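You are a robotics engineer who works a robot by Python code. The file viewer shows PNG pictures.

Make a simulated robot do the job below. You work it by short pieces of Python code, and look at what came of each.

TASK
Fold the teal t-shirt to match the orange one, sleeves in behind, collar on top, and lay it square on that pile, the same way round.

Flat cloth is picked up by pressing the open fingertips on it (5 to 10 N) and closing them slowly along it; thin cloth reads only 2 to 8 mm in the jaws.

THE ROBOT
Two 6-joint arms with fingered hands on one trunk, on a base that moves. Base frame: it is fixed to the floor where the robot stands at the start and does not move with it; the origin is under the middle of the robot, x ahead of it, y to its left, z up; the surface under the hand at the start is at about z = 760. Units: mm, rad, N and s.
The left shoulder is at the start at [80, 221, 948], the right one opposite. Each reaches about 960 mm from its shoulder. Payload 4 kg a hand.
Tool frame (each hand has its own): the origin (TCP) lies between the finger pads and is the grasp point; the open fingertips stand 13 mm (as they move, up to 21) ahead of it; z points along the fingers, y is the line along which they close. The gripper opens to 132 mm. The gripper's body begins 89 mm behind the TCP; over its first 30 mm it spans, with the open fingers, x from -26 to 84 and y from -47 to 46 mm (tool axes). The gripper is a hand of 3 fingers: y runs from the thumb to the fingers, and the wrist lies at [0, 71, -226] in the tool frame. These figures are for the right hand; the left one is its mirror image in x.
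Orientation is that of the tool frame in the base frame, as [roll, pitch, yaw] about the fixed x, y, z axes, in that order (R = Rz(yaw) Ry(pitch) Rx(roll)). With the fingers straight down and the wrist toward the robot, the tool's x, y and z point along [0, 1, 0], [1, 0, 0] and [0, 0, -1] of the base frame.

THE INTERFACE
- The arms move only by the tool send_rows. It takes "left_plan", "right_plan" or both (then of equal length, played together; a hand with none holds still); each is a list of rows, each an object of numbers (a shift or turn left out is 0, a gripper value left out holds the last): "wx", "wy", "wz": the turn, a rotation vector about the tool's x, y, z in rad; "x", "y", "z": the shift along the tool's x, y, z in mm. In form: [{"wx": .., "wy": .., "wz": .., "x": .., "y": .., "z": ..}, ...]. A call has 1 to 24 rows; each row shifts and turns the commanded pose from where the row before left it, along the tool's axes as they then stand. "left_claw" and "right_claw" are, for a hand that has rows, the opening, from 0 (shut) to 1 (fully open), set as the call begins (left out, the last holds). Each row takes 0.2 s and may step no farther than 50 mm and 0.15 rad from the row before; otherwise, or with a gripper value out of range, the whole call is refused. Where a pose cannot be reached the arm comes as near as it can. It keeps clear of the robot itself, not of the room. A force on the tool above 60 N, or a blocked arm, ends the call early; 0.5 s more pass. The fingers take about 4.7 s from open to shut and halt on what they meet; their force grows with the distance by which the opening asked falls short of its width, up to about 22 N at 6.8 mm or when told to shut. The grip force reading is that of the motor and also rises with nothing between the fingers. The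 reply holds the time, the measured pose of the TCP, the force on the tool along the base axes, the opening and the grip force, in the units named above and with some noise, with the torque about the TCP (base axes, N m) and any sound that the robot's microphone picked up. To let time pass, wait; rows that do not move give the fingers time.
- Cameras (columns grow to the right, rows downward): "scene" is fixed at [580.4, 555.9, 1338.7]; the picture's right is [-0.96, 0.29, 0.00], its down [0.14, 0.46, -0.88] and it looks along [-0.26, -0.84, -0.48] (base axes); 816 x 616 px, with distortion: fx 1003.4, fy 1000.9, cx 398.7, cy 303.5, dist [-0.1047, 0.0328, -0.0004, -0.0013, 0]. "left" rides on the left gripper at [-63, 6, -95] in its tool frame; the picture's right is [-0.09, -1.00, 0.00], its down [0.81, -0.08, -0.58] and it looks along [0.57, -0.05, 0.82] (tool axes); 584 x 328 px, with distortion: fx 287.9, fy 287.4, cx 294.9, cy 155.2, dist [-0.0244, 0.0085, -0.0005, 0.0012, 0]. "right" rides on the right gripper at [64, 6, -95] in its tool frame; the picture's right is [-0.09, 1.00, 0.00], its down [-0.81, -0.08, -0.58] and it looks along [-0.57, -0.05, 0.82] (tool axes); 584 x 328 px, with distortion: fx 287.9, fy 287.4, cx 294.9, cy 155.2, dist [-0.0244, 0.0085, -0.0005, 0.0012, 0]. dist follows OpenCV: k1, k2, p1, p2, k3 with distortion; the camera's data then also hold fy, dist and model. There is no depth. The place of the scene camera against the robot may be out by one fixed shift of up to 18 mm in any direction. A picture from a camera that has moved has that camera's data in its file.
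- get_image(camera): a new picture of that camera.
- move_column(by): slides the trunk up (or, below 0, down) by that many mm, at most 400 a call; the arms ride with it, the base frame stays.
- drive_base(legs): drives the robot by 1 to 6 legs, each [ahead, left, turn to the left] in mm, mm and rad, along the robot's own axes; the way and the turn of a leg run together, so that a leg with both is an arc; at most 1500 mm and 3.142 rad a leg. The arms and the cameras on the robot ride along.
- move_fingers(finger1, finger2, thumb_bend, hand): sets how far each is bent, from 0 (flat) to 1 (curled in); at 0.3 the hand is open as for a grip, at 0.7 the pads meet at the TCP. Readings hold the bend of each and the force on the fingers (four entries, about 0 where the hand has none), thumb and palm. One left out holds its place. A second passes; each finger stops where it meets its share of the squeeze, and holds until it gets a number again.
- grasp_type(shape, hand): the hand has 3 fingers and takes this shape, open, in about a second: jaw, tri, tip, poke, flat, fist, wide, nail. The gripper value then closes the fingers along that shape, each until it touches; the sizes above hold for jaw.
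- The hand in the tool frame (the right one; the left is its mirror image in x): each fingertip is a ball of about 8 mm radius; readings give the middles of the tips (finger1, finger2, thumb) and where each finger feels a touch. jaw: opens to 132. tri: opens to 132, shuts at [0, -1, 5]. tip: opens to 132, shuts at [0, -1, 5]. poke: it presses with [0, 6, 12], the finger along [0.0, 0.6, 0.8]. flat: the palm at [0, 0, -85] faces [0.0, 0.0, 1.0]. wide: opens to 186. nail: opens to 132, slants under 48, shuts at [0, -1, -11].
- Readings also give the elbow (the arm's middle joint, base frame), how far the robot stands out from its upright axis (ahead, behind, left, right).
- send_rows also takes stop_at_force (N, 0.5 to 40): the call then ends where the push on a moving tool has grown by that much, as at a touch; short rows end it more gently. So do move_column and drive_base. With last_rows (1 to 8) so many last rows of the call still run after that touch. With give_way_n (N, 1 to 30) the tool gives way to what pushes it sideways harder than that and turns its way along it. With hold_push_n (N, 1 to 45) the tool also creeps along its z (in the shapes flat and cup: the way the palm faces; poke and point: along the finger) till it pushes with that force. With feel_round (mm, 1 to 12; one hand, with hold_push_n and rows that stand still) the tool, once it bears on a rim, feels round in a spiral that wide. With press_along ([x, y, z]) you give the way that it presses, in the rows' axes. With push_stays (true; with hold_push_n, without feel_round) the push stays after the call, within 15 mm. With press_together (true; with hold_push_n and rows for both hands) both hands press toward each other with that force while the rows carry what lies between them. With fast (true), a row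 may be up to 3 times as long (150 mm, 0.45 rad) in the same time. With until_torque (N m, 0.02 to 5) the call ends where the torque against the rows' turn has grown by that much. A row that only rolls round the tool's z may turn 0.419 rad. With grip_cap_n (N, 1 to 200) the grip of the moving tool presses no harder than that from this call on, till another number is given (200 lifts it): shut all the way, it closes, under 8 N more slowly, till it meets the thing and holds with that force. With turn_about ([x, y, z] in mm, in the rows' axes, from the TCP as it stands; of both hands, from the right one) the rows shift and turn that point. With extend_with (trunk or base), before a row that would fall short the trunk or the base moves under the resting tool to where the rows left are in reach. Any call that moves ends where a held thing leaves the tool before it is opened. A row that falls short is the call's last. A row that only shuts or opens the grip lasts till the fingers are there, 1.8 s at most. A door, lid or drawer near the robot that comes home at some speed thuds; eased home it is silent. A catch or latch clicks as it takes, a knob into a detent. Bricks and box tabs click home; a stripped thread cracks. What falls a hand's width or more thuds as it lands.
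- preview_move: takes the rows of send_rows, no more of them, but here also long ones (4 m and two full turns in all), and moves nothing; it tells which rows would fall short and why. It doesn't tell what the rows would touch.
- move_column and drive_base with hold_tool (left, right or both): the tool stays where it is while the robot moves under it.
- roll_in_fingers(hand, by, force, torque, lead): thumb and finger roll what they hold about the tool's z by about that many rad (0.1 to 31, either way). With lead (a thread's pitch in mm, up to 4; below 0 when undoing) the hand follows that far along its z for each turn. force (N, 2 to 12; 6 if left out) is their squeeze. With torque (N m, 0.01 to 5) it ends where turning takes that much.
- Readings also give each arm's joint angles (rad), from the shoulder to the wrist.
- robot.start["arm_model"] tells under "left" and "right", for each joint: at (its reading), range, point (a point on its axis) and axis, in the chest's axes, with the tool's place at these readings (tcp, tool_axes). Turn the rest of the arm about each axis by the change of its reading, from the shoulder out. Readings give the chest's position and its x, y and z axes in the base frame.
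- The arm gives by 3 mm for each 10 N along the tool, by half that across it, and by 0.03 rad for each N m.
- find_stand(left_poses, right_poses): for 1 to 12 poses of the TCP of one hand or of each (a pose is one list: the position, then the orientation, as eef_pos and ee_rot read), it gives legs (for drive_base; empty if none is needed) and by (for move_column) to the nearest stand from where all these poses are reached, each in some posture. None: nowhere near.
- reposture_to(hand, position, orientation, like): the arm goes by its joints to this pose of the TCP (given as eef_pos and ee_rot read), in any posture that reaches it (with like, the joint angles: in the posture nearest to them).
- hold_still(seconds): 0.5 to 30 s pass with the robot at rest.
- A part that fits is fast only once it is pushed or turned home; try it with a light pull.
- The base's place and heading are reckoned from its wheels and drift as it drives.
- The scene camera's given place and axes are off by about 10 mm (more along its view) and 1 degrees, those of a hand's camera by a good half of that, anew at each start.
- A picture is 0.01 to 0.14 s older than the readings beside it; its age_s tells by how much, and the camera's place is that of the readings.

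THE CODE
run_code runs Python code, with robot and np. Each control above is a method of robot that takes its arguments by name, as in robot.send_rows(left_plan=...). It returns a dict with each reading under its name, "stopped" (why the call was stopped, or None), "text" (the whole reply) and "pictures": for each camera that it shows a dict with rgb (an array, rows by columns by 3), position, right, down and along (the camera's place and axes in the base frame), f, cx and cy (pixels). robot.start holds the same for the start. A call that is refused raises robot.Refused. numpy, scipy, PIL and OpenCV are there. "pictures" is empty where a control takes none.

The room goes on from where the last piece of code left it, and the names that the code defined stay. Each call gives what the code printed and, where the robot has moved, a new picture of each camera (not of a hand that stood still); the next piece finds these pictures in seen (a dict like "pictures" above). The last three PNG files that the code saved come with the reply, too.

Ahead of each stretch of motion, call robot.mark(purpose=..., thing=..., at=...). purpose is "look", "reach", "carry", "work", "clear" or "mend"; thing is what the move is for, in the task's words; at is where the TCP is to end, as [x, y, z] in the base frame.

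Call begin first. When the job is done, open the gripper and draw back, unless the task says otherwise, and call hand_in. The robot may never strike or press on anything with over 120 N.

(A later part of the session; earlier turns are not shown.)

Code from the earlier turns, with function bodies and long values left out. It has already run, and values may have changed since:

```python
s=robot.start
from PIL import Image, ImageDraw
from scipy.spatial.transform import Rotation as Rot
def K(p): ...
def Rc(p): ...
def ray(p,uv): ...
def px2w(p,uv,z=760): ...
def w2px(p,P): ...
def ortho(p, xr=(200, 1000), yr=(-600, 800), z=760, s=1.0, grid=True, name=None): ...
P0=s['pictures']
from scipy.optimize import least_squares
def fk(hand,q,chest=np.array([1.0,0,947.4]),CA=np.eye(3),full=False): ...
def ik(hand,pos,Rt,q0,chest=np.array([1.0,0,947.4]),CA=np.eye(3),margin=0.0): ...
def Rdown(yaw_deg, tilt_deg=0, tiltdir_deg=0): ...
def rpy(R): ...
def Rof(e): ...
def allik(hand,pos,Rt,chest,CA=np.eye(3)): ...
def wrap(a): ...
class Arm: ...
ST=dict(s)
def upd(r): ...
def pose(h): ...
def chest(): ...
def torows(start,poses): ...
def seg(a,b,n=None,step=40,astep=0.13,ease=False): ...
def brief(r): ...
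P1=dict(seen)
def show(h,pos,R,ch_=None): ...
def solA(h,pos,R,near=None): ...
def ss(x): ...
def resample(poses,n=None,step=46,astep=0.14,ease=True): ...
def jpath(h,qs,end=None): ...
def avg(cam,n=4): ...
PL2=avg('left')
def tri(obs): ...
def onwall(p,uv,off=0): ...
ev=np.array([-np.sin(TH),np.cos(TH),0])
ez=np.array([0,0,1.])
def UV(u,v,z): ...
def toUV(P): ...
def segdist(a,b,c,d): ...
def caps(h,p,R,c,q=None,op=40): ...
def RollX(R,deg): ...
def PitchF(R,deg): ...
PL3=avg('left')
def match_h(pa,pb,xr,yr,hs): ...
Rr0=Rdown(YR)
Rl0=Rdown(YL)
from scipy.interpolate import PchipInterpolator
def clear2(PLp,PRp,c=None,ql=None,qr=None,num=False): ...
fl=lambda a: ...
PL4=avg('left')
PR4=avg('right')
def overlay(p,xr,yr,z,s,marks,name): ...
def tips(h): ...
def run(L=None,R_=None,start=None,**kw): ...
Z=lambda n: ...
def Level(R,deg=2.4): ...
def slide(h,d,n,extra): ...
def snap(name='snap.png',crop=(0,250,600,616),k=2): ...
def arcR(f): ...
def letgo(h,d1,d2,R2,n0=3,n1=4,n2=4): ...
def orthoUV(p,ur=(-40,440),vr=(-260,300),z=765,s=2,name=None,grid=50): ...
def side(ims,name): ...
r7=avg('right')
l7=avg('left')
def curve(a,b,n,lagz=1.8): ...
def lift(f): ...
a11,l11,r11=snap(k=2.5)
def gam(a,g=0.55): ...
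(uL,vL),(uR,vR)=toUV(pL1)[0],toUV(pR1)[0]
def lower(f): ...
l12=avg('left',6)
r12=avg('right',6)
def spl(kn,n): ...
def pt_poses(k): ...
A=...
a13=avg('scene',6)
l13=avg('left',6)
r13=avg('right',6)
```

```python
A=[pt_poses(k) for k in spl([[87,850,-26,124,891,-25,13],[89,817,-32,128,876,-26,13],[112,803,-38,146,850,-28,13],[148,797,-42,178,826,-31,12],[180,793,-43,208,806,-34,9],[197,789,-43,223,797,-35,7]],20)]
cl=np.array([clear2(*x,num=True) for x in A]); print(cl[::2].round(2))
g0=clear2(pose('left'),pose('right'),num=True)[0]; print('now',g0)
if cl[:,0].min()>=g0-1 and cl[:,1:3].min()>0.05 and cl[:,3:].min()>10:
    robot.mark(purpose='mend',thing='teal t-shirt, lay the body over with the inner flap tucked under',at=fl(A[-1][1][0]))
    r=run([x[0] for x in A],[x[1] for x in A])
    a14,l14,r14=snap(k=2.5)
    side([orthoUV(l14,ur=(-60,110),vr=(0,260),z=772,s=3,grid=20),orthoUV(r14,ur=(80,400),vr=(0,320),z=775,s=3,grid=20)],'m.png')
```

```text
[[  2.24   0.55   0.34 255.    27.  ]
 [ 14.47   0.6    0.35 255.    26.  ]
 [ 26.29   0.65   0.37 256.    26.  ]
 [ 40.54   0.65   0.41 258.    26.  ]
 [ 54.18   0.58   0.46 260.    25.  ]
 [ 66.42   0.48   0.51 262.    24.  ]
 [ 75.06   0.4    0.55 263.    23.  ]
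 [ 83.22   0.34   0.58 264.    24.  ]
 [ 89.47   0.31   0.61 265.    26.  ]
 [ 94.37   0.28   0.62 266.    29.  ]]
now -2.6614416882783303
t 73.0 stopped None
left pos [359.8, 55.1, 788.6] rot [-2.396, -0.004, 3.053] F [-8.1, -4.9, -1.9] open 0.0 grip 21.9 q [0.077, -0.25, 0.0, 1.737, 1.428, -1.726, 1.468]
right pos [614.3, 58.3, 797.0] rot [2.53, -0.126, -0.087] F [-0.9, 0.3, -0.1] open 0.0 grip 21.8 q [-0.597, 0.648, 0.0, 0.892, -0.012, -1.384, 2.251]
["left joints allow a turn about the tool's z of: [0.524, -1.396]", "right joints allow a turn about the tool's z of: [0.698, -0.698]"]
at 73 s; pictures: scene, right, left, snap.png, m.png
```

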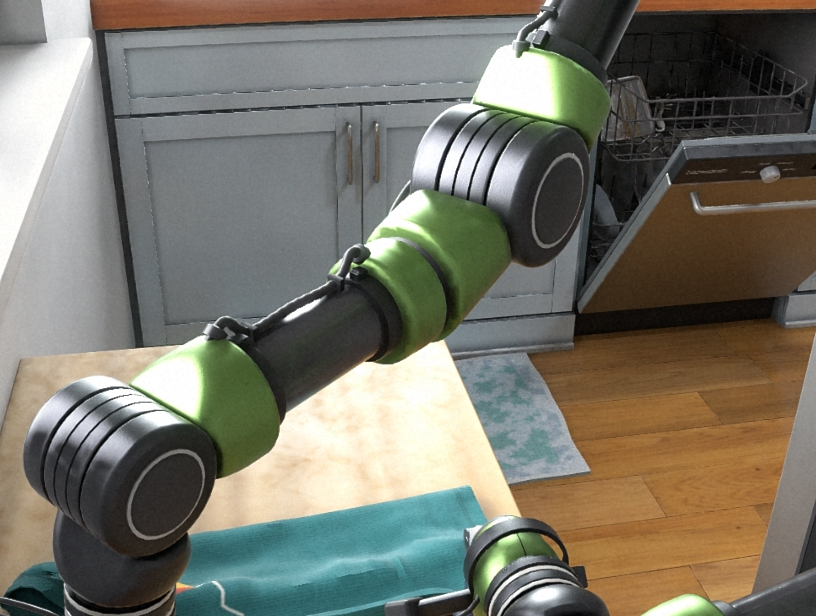

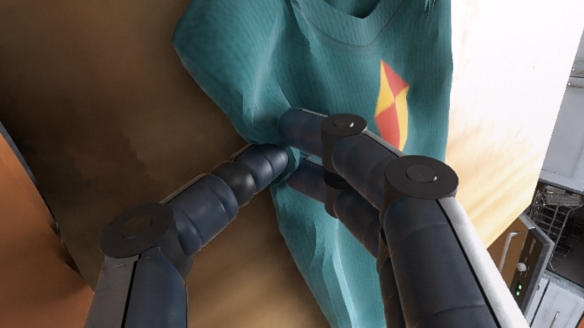

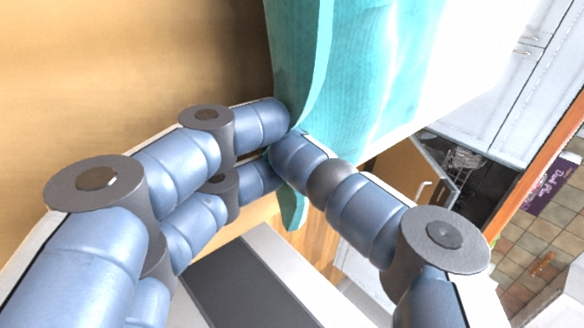

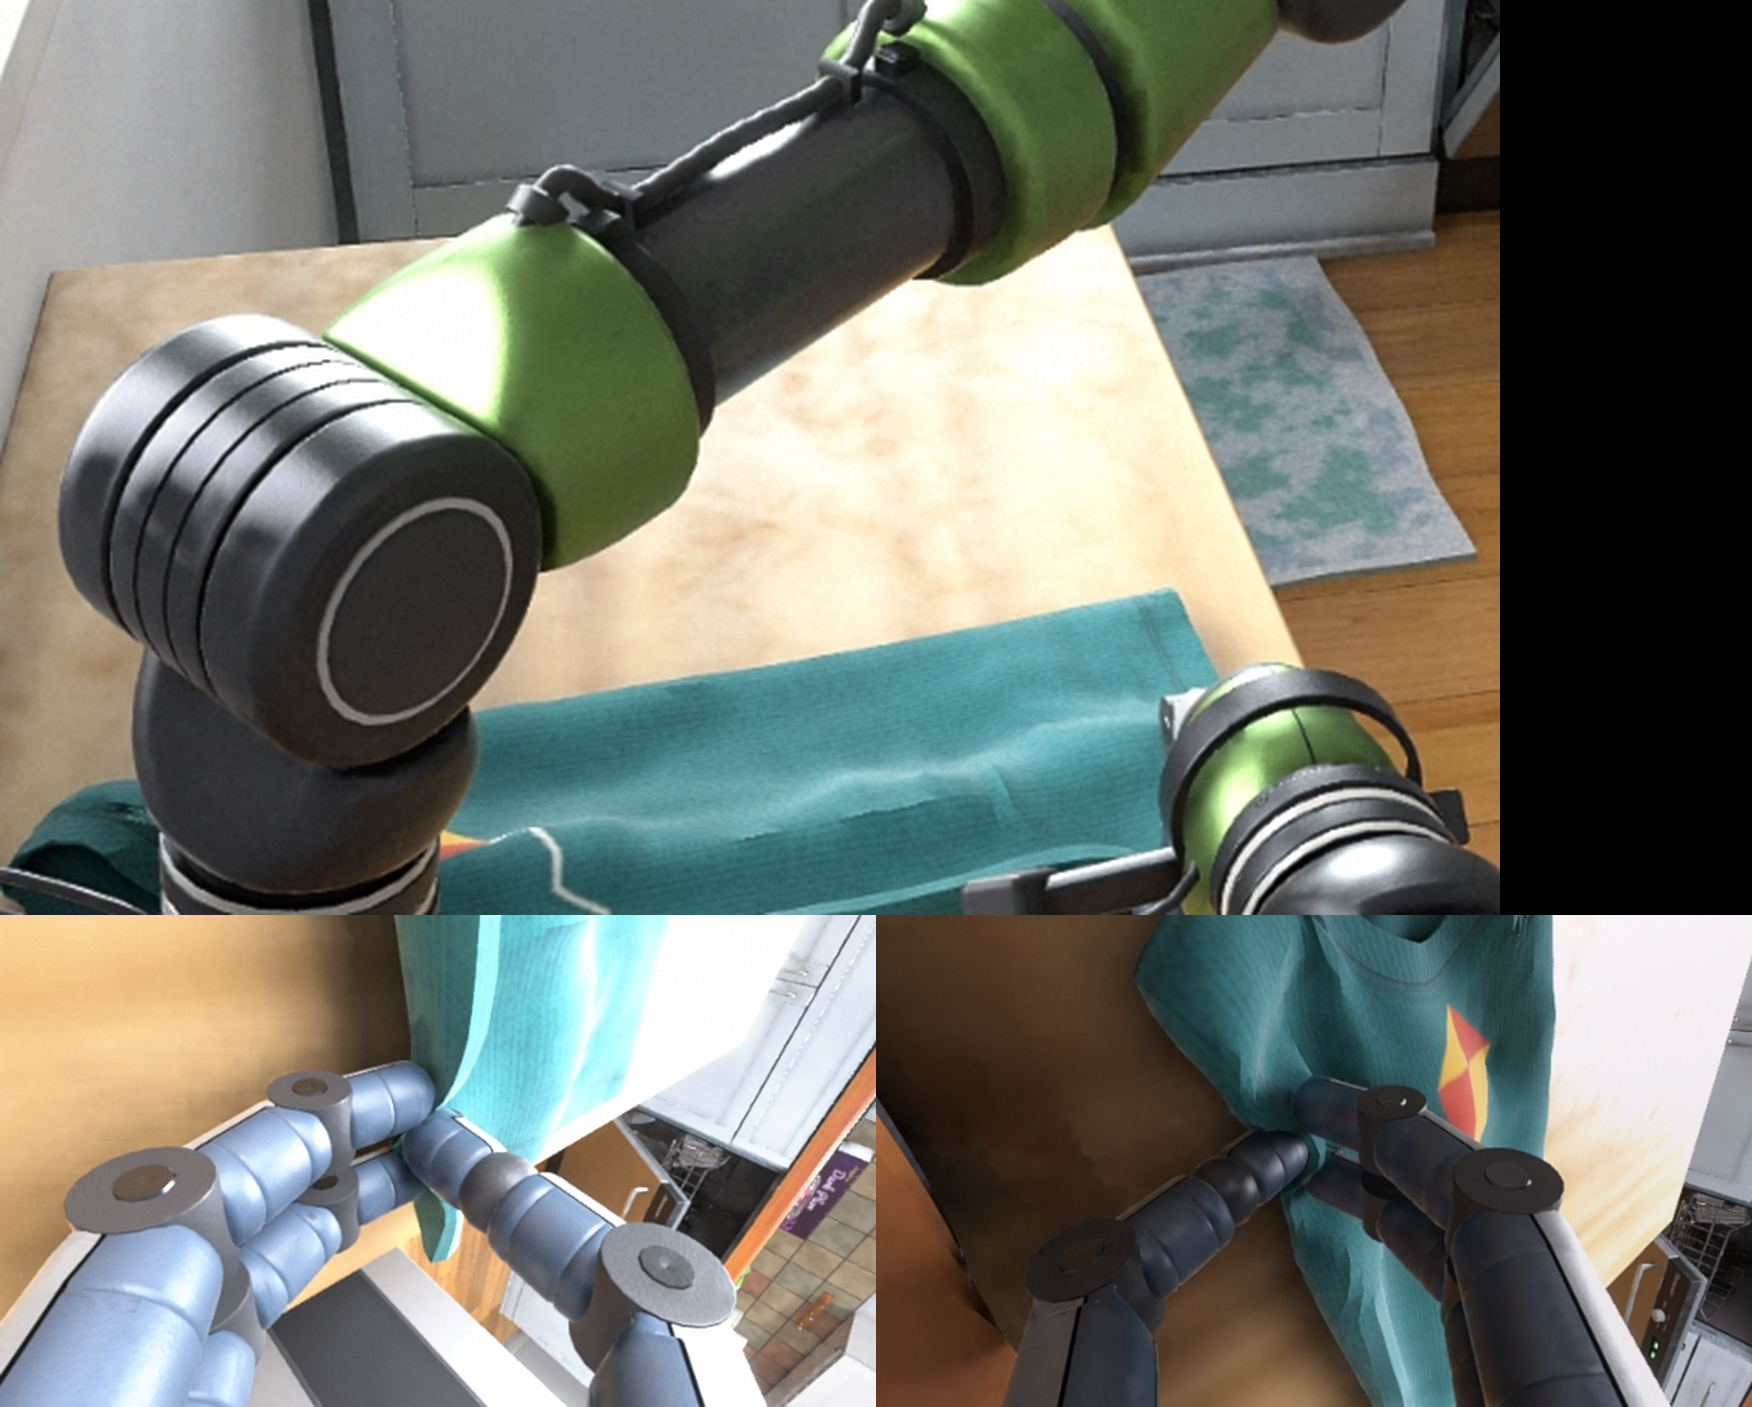

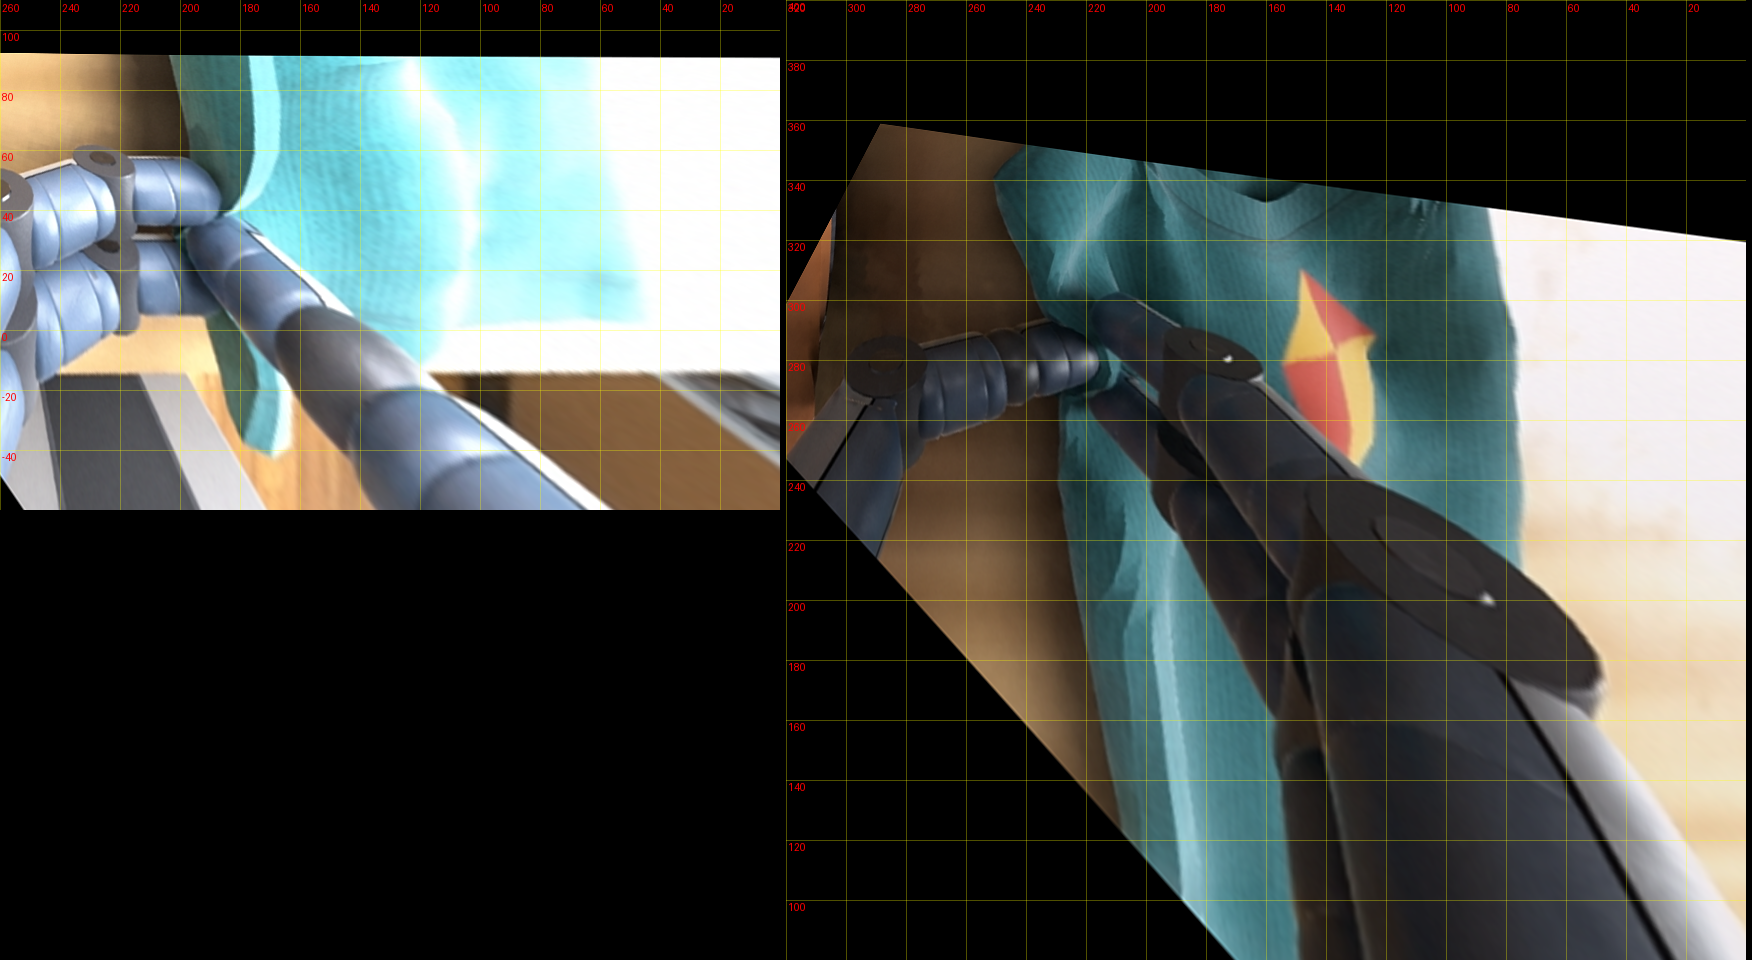

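```python
def gate(L,R_,gap=8,wall=10,m=0.03,show=True,c=None):
    cl=[clear2(a,b_,c=c,num=True) for a,b_ in zip(L,R_)]
    if any(x[0]=='unreach' for x in cl): print('unreachable',[i for i,x in enumerate(cl) if x[0]=='unreach']); return False
    cl=np.array(cl); mn=cl.min(0)
    if show: print('min gap %.0f  margins %.2f %.2f  wall %.0f %.0f'%tuple(mn),'at rows',cl.argmin(0))
    return mn[0]>=gap and mn[1:3].min()>=m and mn[3:].min()>=wall
def through(poses,n):
    # smooth path through poses (pchip in position and in rotation vector about the first)
    P_=np.array([p for p,_ in poses],float); R0=poses[0][1]
    W_=np.array([Rot.from_matrix(R@R0.T).as_rotvec() for _,R in poses])
    f=PchipInterpolator(np.linspace(0,1,len(poses)),np.c_[P_,W_])
    return [(x[:3],Rot.from_rotvec(x[3:]).as_matrix()@R0) for x in (f(t) for t in np.arange(1,n+1)/n)]
pl,Rl_=pose('left'); pr,Rr_=pose('right')
hovL=(UV(115,240,900),PitchF(Rdown(100),28)); hovR=(UV(250,120,900),PitchF(Rdown(250),28))
L=through([(pl,Rl_),(pl+ev*3+ez*2,Rl_),(pl+ev*18+ez*22,Rl_),(UV(65,232,855),PitchF(RollX(Rdown(90),-22),12)),hovL],20)
R_=through([(pr,Rr_),(pr+ev*1+ez*4,Rr_),(pr+ev*10+ez*30,PitchF(Rr_,4)),(UV(280,195,875),PitchF(RollX(Rdown(260),-17),20)),hovR],20)
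rl=torows(pose('left'),L); rr_=torows(pose('right'),R_)
print(max(np.linalg.norm([x['wx'],x['wy'],x['wz']]) for x in rl+rr_),max(np.linalg.norm([x['x'],x['y'],x['z']]) for x in rl+rr_))
if gate(L,R_):
    robot.mark(purpose='clear',thing='teal t-shirt, let go of the turned edge',at=fl(hovR[0]))
    r=run(L,R_,left_claw=0.3,right_claw=0.3)
    a15=avg('scene'); l15=avg('left'); r15=avg('right')
    side([orthoUV(l15,ur=(-40,420),vr=(0,340),z=775,s=2.2,grid=50),orthoUV(r15,ur=(-40,420),vr=(0,340),z=775,s=2.2,grid=50)],'m.png')
else:
    for a,b_ in zip(L,R_): print(clear2(a,b_))
```

```text
0.1085301027174159 19.741996370624634
min gap 65  margins 0.21 0.50  wall 246 26 at rows [16 19 19 19  6]
t 78.7 stopped None
left pos [435.7, 90.3, 900.6] rot [-3.002, 0.469, -2.939] F [-8.2, -6.0, 0.6] open 39.6 grip 0.1 q [-0.29, -0.349, 0.0, 2.356, 0.569, -1.258, 1.888]
right pos [558.8, -41.9, 900.0] rot [-3.002, -0.472, -0.388] F [-0.1, 1.1, 0.7] open 40.7 grip 0.0 q [-0.307, -0.03, 0.0, 2.068, 0.414, -1.196, 2.075]
["left joints allow a turn about the tool's z of: [1.047, -0.698]", "right joints allow a turn about the tool's z of: [0.698, -1.222]"]
at 79 s; pictures: scene, right, left, m.png
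```

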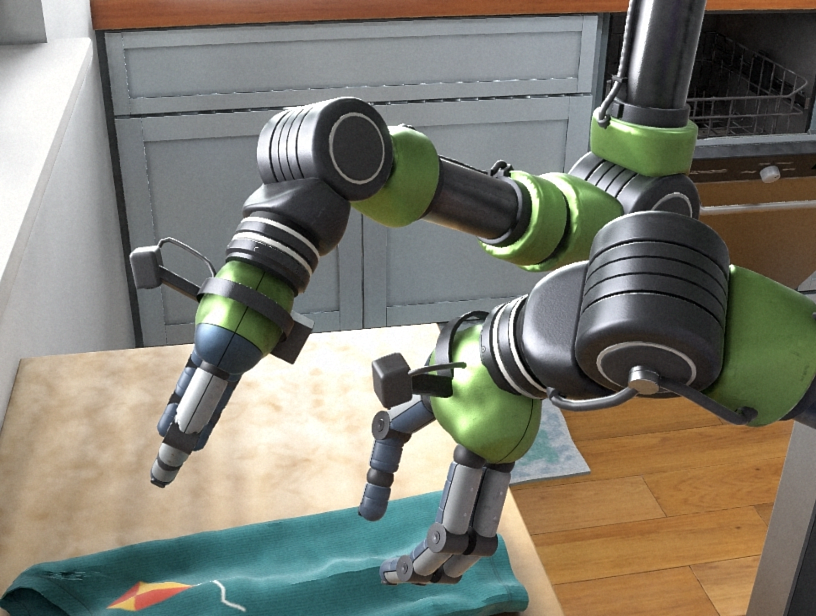

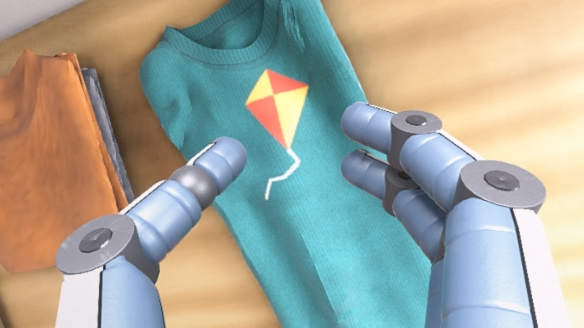

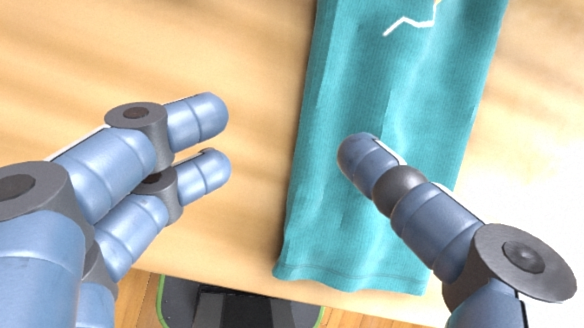

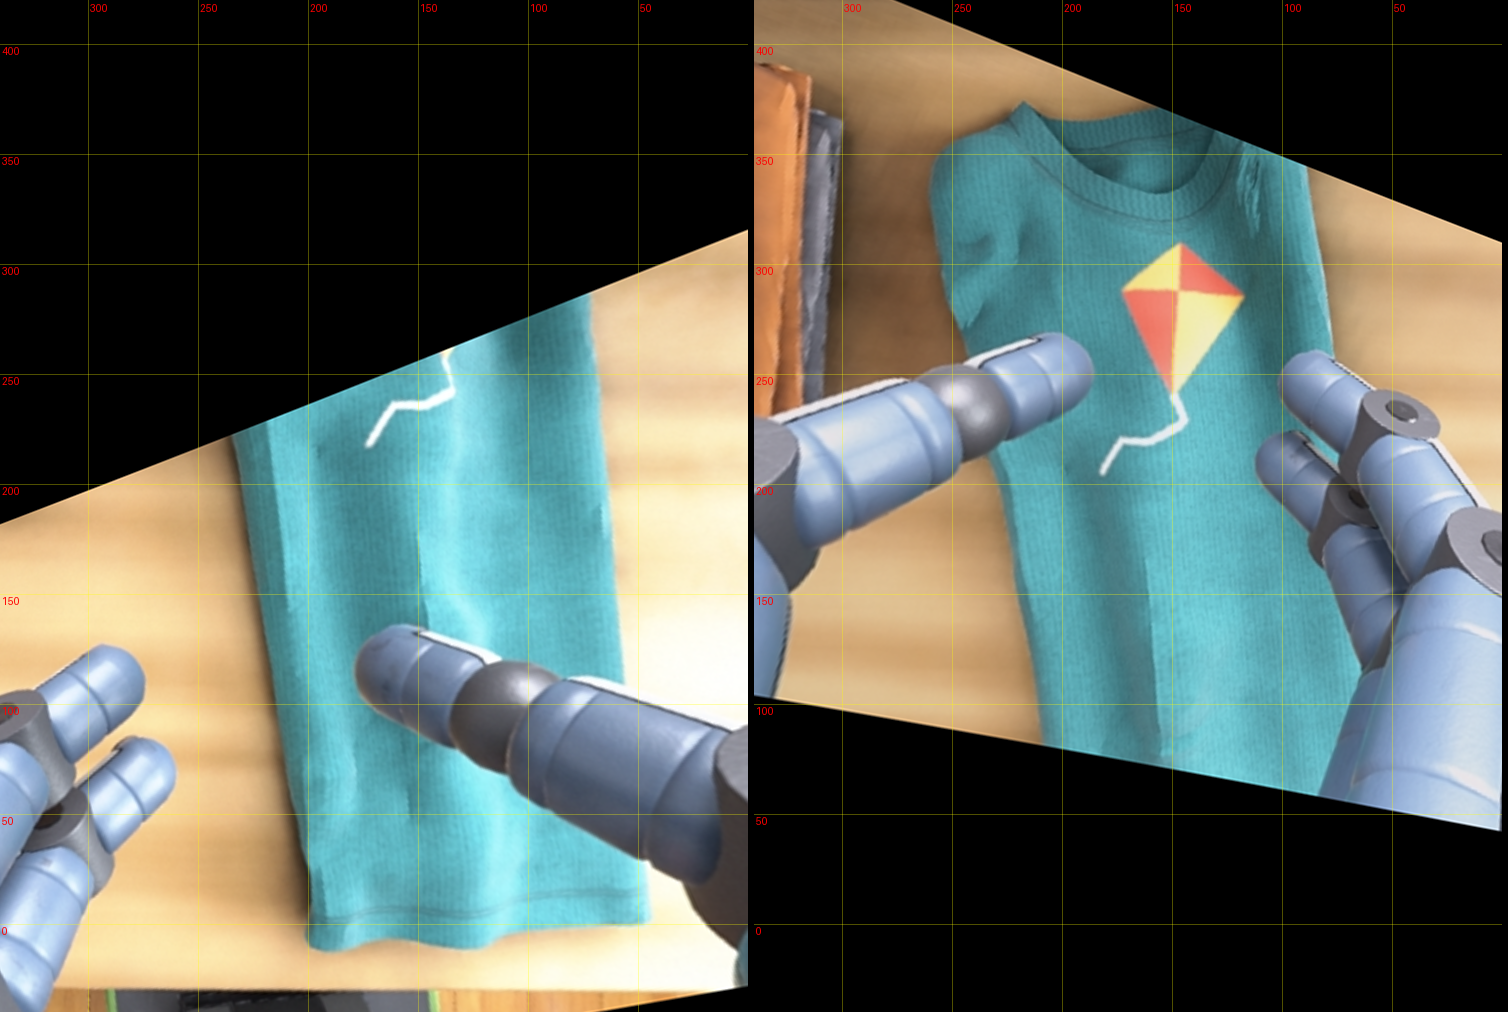

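```python
def tipimg(p,T,crop,k=4):
    I=Image.fromarray(p['rgb']).crop(crop); I=I.resize((I.width*k,I.height*k),Image.LANCZOS); d=ImageDraw.Draw(I)
    for t in T:
        uv=w2px(p,t)[0]; rad=p['f']*8/np.linalg.norm(np.array(t)-p['position'])
        x,y=(uv[0]+0.5-crop[0])*k,(uv[1]+0.5-crop[1])*k
        d.ellipse([x-rad*k,y-rad*k,x+rad*k,y+rad*k],outline=(255,0,0)); d.ellipse([x-2,y-2,x+2,y+2],fill=(255,0,0))
    return I
side([tipimg(l15,tips('left'),(170,70,400,220)),tipimg(r15,tips('right'),(185,70,415,220))],'z1.png')
def tips0(h): return [np.array(s[h+'_eef_pos'])+Rof(s[h+'_ee_rot'])@np.array(t) for t in s[h+'_fingertips']]
A_=tipimg(P0['left'],tips0('left'),(20,60,560,210),3); B_=tipimg(P0['right'],tips0('right'),(20,60,560,210),3)
I=Image.new('RGB',(A_.width,2*A_.height)); I.paste(A_,(0,0)); I.paste(B_,(0,A_.height)); I.save('z2.png')
for nm,a,b_,c_ in [('tail end',(384,36),(267,198),(244,611)),('tail bend',(404,18),(269,180),(225,603)),('tail bend2',(433,23),(299,161),(217,581))]:
    X,res=tri([(l15,a),(r15,b_)]); print(nm,toUV(X),X[2],res)
    X,res=tri([(l15,a),(r15,b_),(a15,c_)]); print('   +scene',toUV(X),X[2],res)
I=Image.new('RGB',(1752,984*2)); I.paste(Image.fromarray(r15['rgb']).resize((1752,984),Image.LANCZOS),(0,0)); I.paste(Image.fromarray(l15['rgb']).resize((1752,984),Image.LANCZOS),(0,984)); I.save('z3.png')
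```

```text
tail end [[209.48 176.79]] 789.7968157871311 [array([0.5, 1.9]), array([-1.5, -0.9])]
   +scene [[212.94 176.06]] 790.4755756729095 [array([ 3.2, -2.3]), array([-2.3, -4.9]), array([8.8, 0.1])]
tail bend [[224.68 168.36]] 796.1919310746159 [array([0.6, 2.5]), array([-2. , -1.2])]
   +scene [[227.54 168.12]] 794.7565687326955 [array([ 1.1, -0.5]), array([-2.4, -5.1]), array([ 6.6, -1. ])]
tail bend2 [[232.1 141.6]] 791.8939429093166 [array([0.7, 2.7]), array([-2.3, -1.4])]
   +scene [[233.91 141.27]] 791.5333166978578 [array([1.5, 0.8]), array([-2.5, -3.8]), array([ 4.2, -0.1])]
at 79 s; pictures: z1.png, z2.png, z3.png
```

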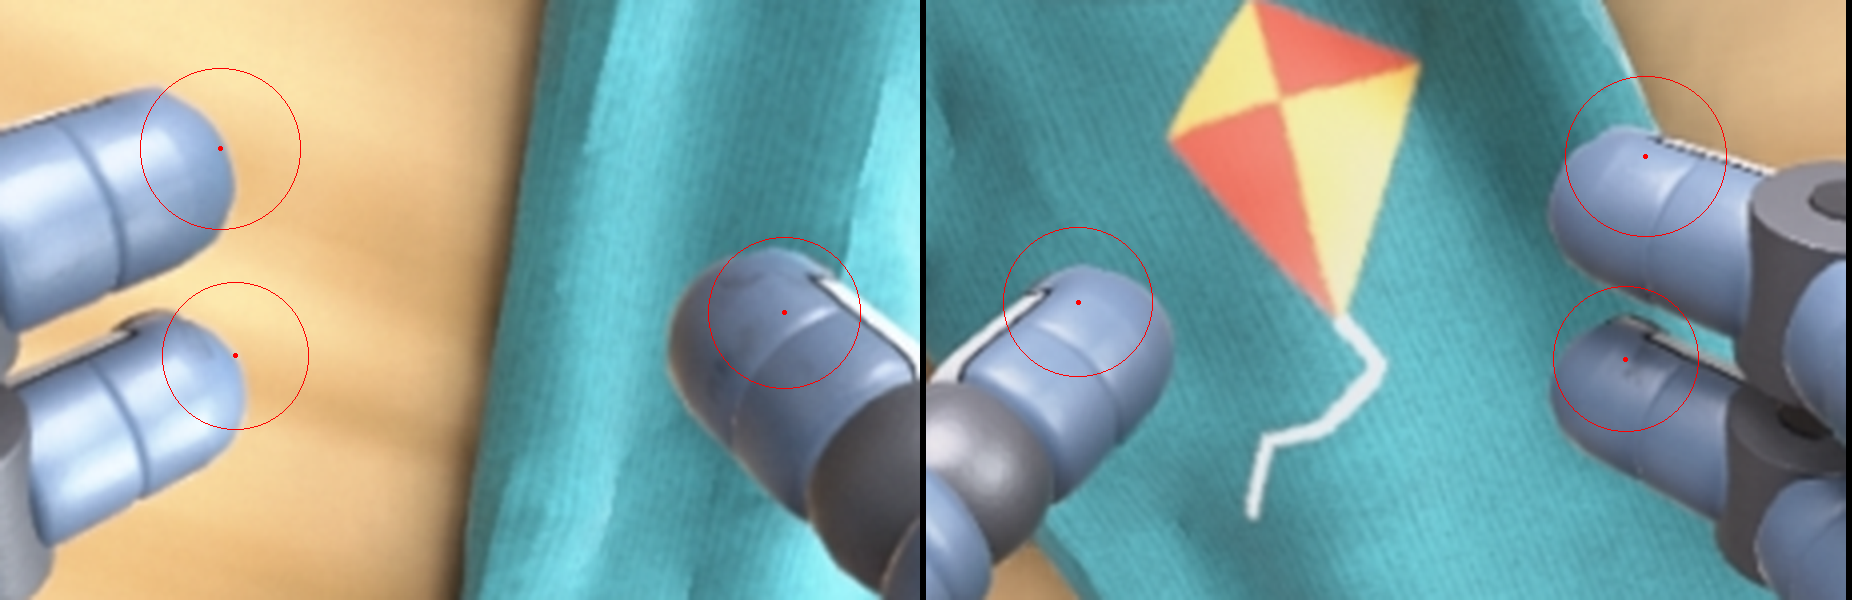

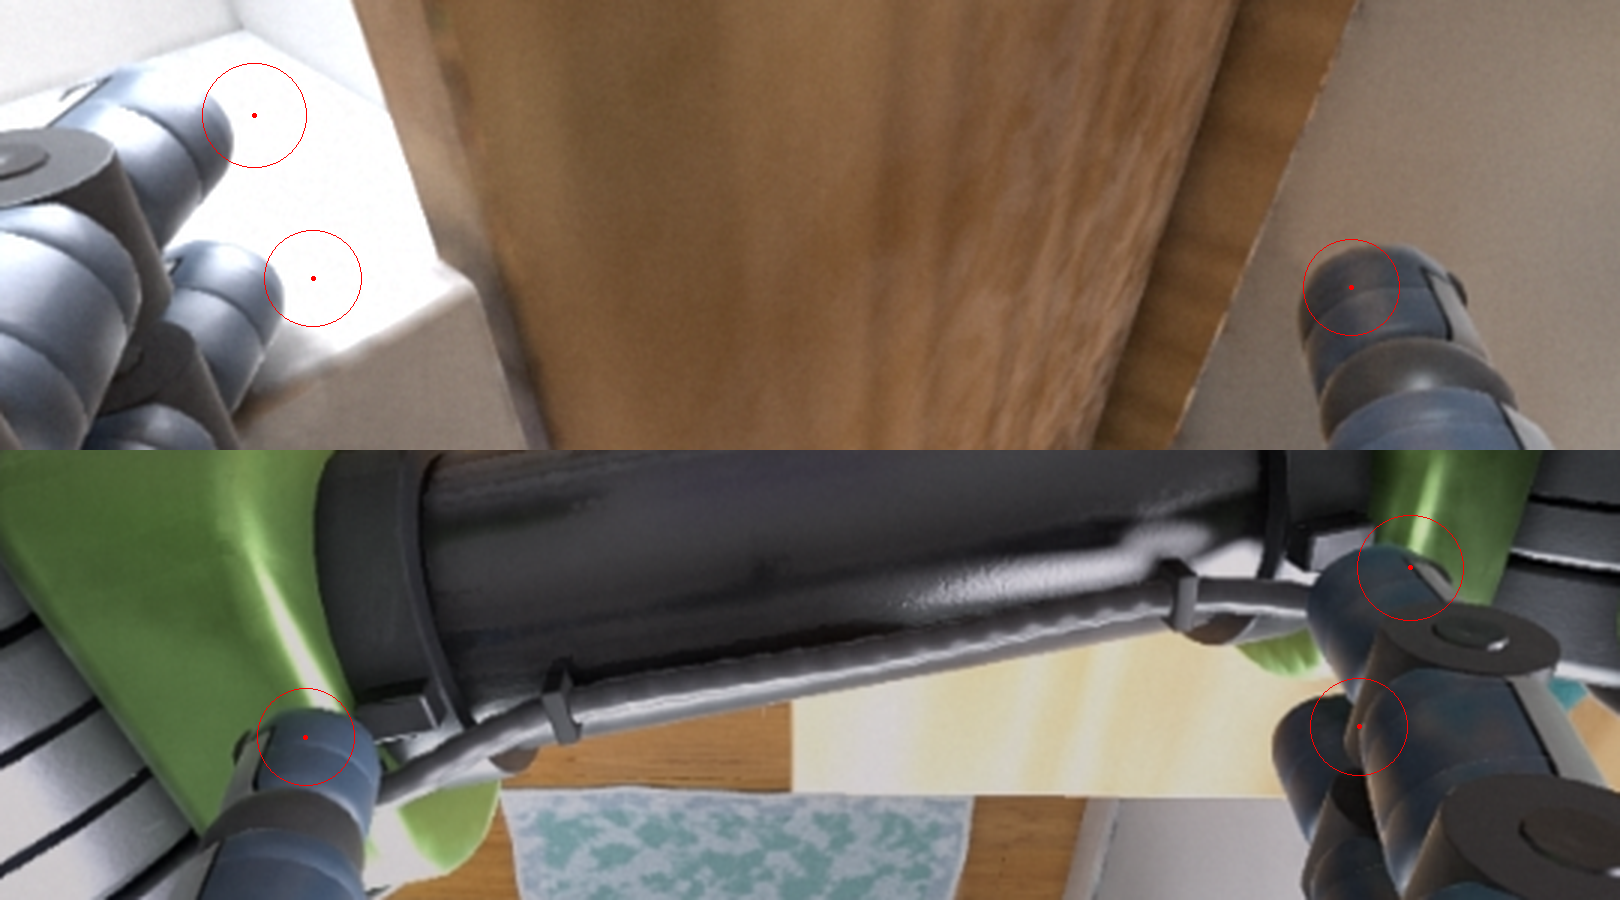

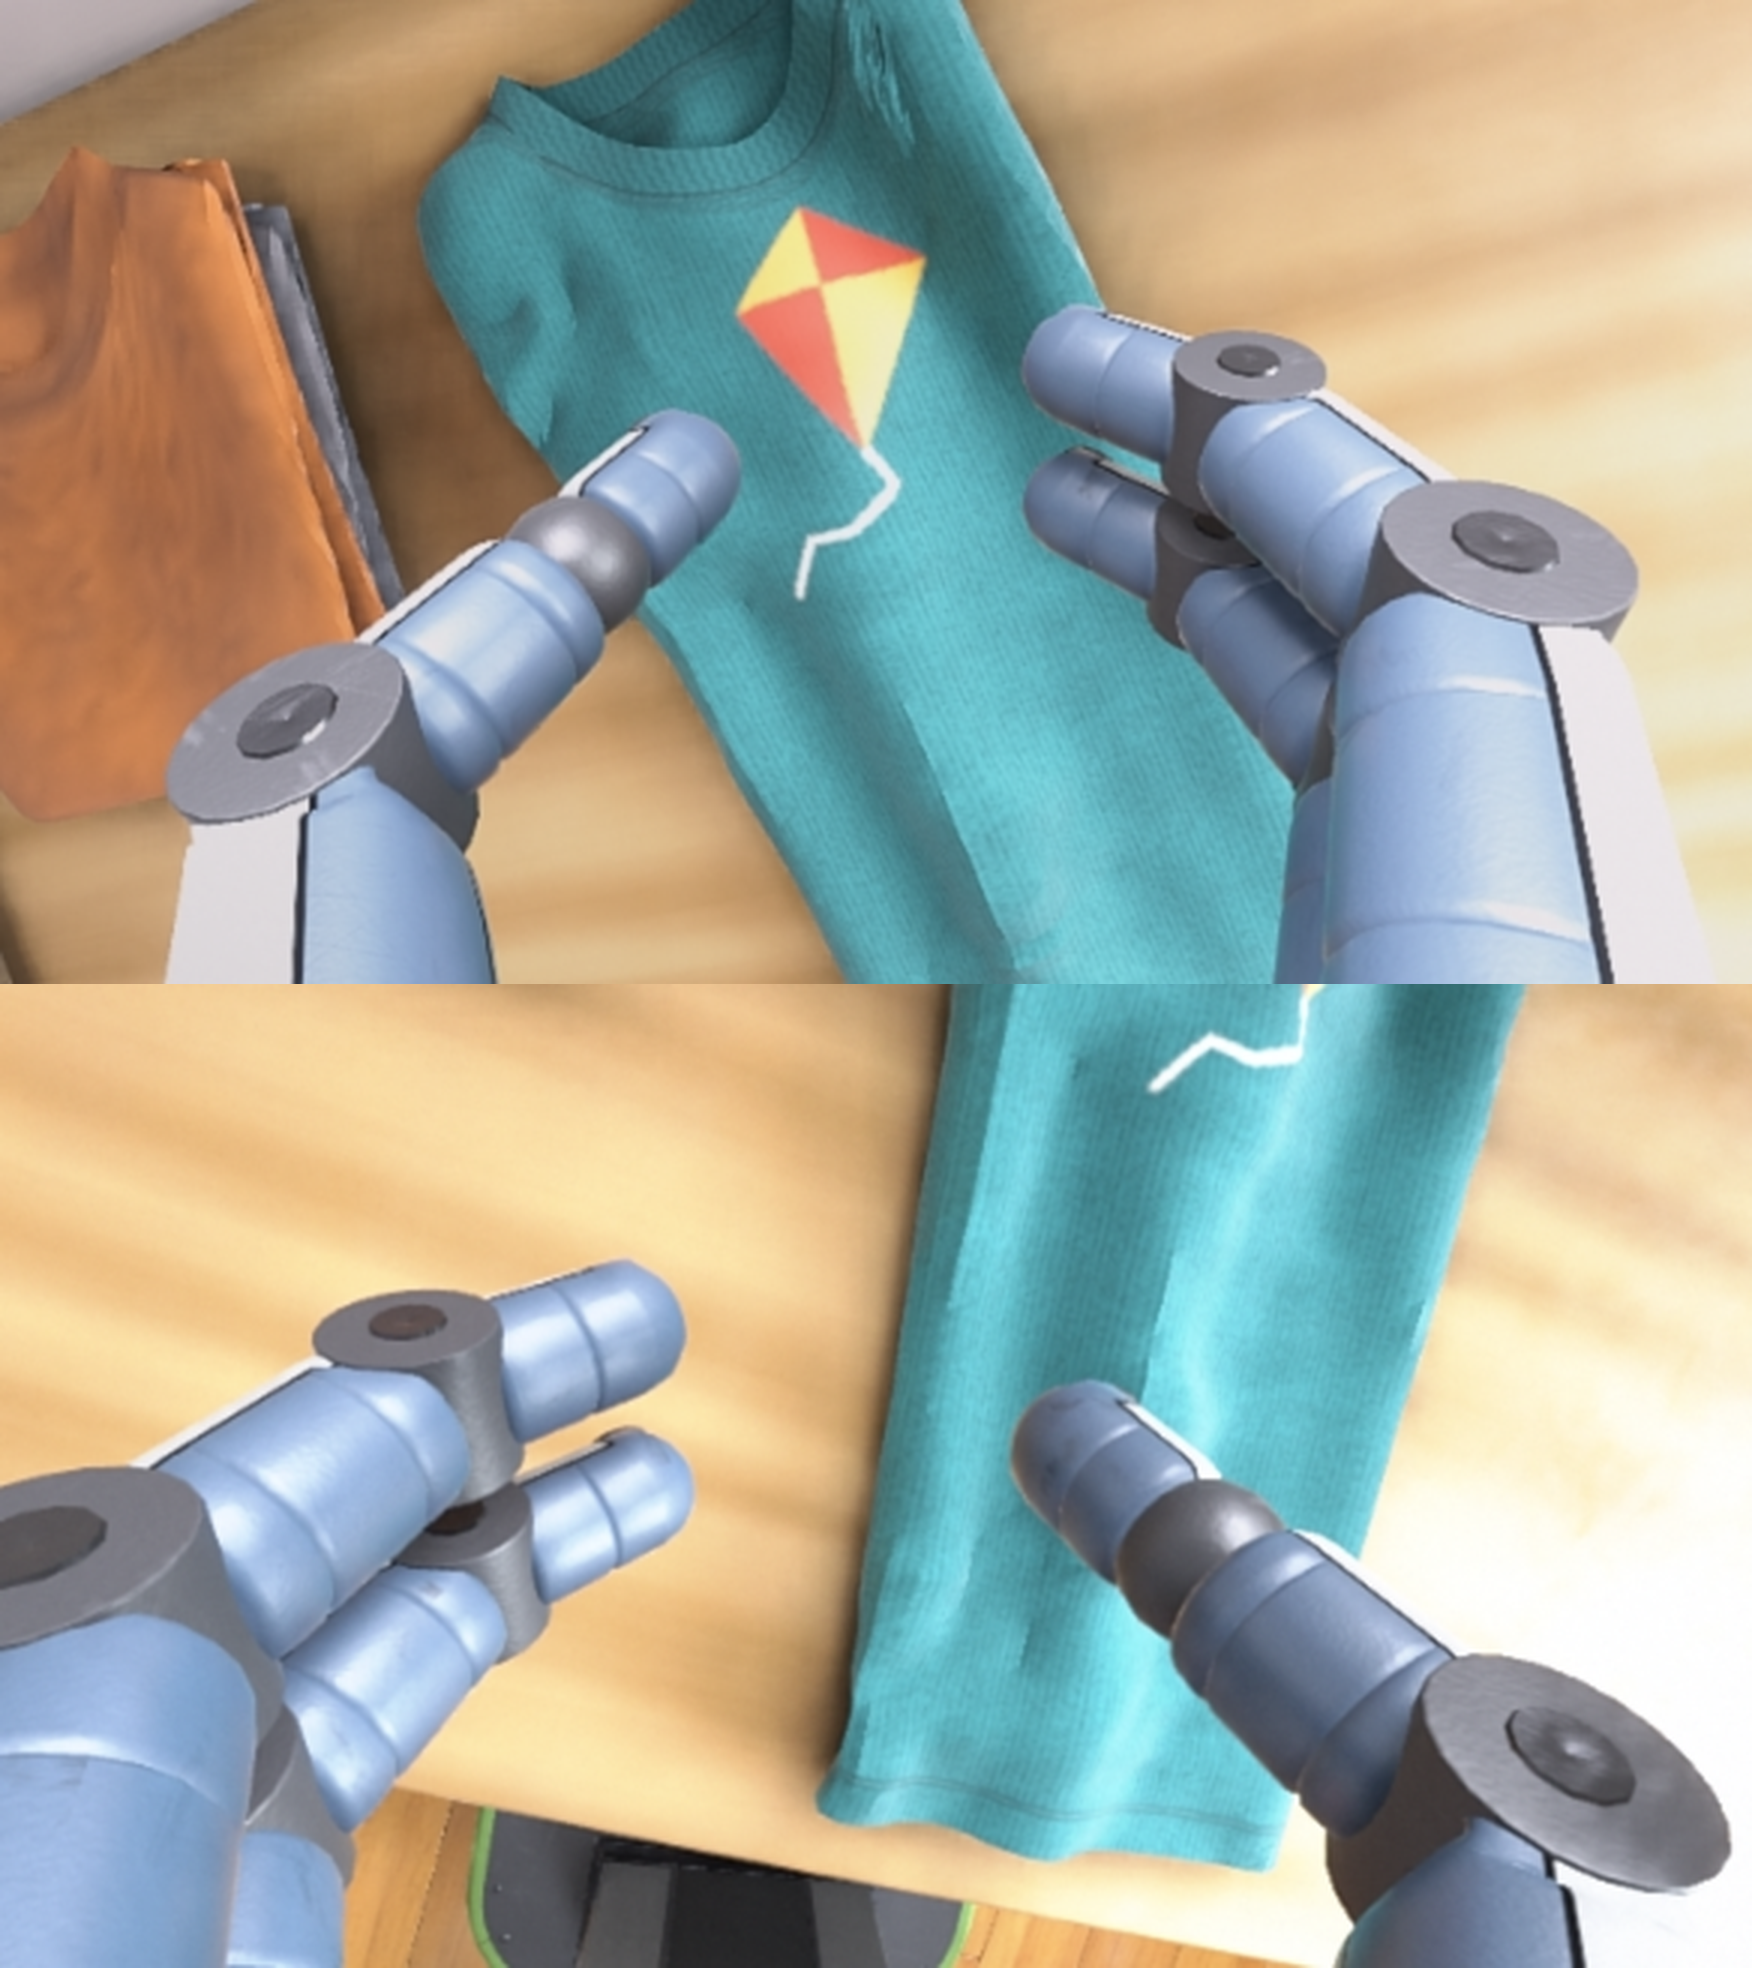

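```python
def corr(p,x,so=None):
    q=dict(p); Rc_=Rc(p); R2=Rc_@Rot.from_rotvec(x[3:6]).as_matrix(); pos_=np.array(p['position'])+Rc_@x[:3]
    if so is not None:
        Rz=Rot.from_rotvec([0,0,so[2]]).as_matrix(); R2=Rz@R2; pos_=Rz@pos_+[so[0],so[1],0]
    q['position']=pos_; q['right'],q['down'],q['along']=R2.T; return q
T15={h:np.array(tips(h)) for h in ('left','right')}; PO15={h:pose(h) for h in ('left','right')}
tipobs=[('left',l15,T15['left'],PO15['left'][1],[(170+140/4,70+178/4),(170+163/4,70+392/4),(170+762/4,70+340/4)]),
        ('right',r15,T15['right'],PO15['right'][1],[(185+(1635-926)/4,70+212/4),(185+(1628-926)/4,70+395/4),(185+(1090-926)/4,70+348/4)]),
        ('left',P0['left'],np.array(tips0('left')),Rof(s['left_ee_rot']),[(20+163/3,60+135/3),(20+224/3,60+300/3),(20+1368/3,60+310/3)]),
        ('right',P0['right'],np.array(tips0('right')),Rof(s['right_ee_rot']),[(20+1370/3,60+(608-450)/3),(20+1328/3,60+(750-450)/3),(20+320/3,60+(768-450)/3)])]
S_=('scene',P0['scene'],None)
V={'S':S_,'L2':('left',PL2,0),'L3':('left',PL3,1),'L4':('left',PL4,1),'R4':('right',PR4,1),'R0':('right',P0['right'],0),'L15':('left',l15,2),'R15':('right',r15,2),'L1':('left',P1['left'],0),'L11':('left',l11,2),'L7':('left',l7,1),'R7':('right',r7,1)}
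LM={'corner':(761,{'S':(436,323),'L4':(490,184),'R0':(284,174),'L7':(511,111)}),
    'colL':(None,{'S':(16,557),'L2':(502,110.5),'L3':(403.5,102.5)}),'colR':(None,{'S':(28,483),'L2':(557.5,119),'L3':(462,111.5)}),
    'cuffL':(766,{'L2':(390,154),'L3':(282,147)}),'hemR':(764,{'S':(431,377),'L4':(332,133),'R4':(275,319)}),
    'cuffR':(None,{'S':(146,362),'L3':(571,188),'R4':(360,41)}),'cuffRb':(None,{'S':(220,377),'R4':(283,175)}),
    'oL':(None,{'L2':(283,63.5),'L3':(169,54.5)}),'oR':(None,{'L2':(343,70.5),'L3':(231,62),'R15':(25.5,48.5)}),
    'oS':(None,{'L2':(367.5,89),'L3':(256,80),'R15':(71,59)}),'onR':(None,{'L2':(351.5,196),'L3':(233,189.5)}),'onL':(None,{'L2':(243,181),'L3':(121.5,174),'L1':(571,131)}),
    't1':(None,{'S':(244,611),'L15':(384,35),'R15':(266.5,198.5)}),'t2':(None,{'S':(225,603),'L15':(403.5,18.5),'R15':(269,180)}),'t3':(None,{'S':(217,581),'L15':(433,23),'R15':(299,161)}),
    'hem2':(None,{'S':(469,486),'L15':(424,294.5)})}
front={'S':[(436,323),(564,615)],'L4':[(240,168),(480,184)],'L15':[(133,268),(420,317)],'L11':[(30,173),(570,145)],'L7':[(10,155),(500,112)],'R0':[(284,170),(284,25)]}
far={'S':[(20,359),(1,432)],'L2':[(10,2),(200,33),(400,67),(580,103)],'L3':[(100,25),(300,61),(580,112)],'R15':[(1,42),(85,2)]}
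names=list(LM); X0=np.array([tri([(V[k][1],uv) for k,uv in LM[n][1].items()])[0] for n in names])
def unpack(x): return {'left':x[0:6],'right':x[6:12],'scene':x[12:18]},[x[18:21],x[21:24],np.zeros(3)],x[24:30],x[30:33],x[33:].reshape(-1,3)
def views(x):
    C,SO,_,_,_=unpack(x); return {k:corr(p,C[c],None if st is None else SO[st]) for k,(c,p,st) in V.items()}
def resid(x):
    C,SO,to,ln,X=unpack(x); W=views(x); r=[]
    for c in ('left','right'): r+=list(C[c][:3]/[5,5,9])+list(C[c][3:]/0.009)
    r+=list(C['scene'][:3]/[13,13,18])+list(C['scene'][3:]/0.017)
    for so in SO[:2]: r+=list(so/[6,6,0.008])
    r+=list(to/1.5)
    for h,p,T,R,obs in tipobs:
        q=corr(p,C[h]); m=np.array([-1 if h=='left' else 1,1,1])
        for i in range(3): r+=list((w2px(q,T[i]+R@(m*(to[3:] if i==2 else to[:3])))[0]-(np.array(obs[i])-0.5))/2.5)
    for n,Xn in zip(names,X):
        if LM[n][0]: r.append((Xn[2]-LM[n][0])/2)
        for k,uv in LM[n][1].items(): r+=list((w2px(W[k],Xn)[0]-uv)/1.5)
    for D,b0 in ((front,ln[1]),(far,ln[2])):
        for k,uvs in D.items():
            Pw=px2w(W[k],uvs,761); r+=list((Pw[:,0]-ln[0]*Pw[:,1]-b0)/3)
    return np.array(r)
x0=np.r_[np.zeros(30),0.095,283,757,X0.ravel()]
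sol=least_squares(resid,x0,loss='soft_l1',x_scale='jac',max_nfev=40)
CAL,SO,to,ln,X=unpack(sol.x); np.set_printoptions(precision=3)
print(np.sqrt(np.mean(sol.fun**2)),CAL,SO,to,ln); np.set_printoptions(precision=1)
for n,Xn in zip(names,X): print(n,Xn,toUV(Xn)[0])
C_=lambda p,c: corr(p,CAL[c])
side([orthoUV(C_(l15,'left'),ur=(-40,420),vr=(0,340),z=780,s=2.2,grid=50),orthoUV(C_(r15,'right'),ur=(-40,420),vr=(0,340),z=783,s=2.2,grid=50)],'m.png')
```

```text
0.49240105283760316 {'left': array([ 3.6  , -2.811, 10.287, -0.004, -0.   ,  0.009]), 'right': array([ 0.122, -3.229, -5.8  ,  0.002,  0.009,  0.003]), 'scene': array([11.315, -0.078, -1.883,  0.002, -0.009, -0.012])} [array([ 0.38 , -0.818,  0.003]), array([ 1.617,  2.103, -0.   ]), array([0., 0., 0.])] [-1.274  1.238  0.314 -0.68   0.706 -0.693] [  0.1   281.615 751.988]
corner [ 240.8 -399.9  760.4] [ -35.3 -266.2]
colL [ 698.6 -114.6  764.1] [394.8  59.4]
colR [ 692.  -216.5  761.8] [397.5 -42.6]
cuffL [609.3  80.1 766.1] [288.3 245.2]
hemR [ 284.3 -287.3  763.7] [  -2.1 -150.1]
cuffR [ 575.1 -395.8  764.6] [ 297.3 -231.8]
cuffRb [ 498.5 -338.5  769.8] [ 215.9 -181.7]
oL [732.  258.1 796.7] [394.3 433.7]
oR [729.9 165.4 794.8] [400.7 341.1]
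oS [702.2 126.5 795.3] [376.5 299.8]
onR [538.6 145.8 788.7] [211.9 304.3]
onL [550.4 302.1 790.6] [209.4 461. ]
t1 [525.5  16.9 787.3] [210.5 174.7]
t2 [539.4   7.  790.3] [225.2 166.1]
t3 [543.7 -21.1 786.5] [232.1 138.5]
hem2 [313.2 -87.4 778.2] [ 8.6 51.6]
at 79 s; pictures: m.png
```

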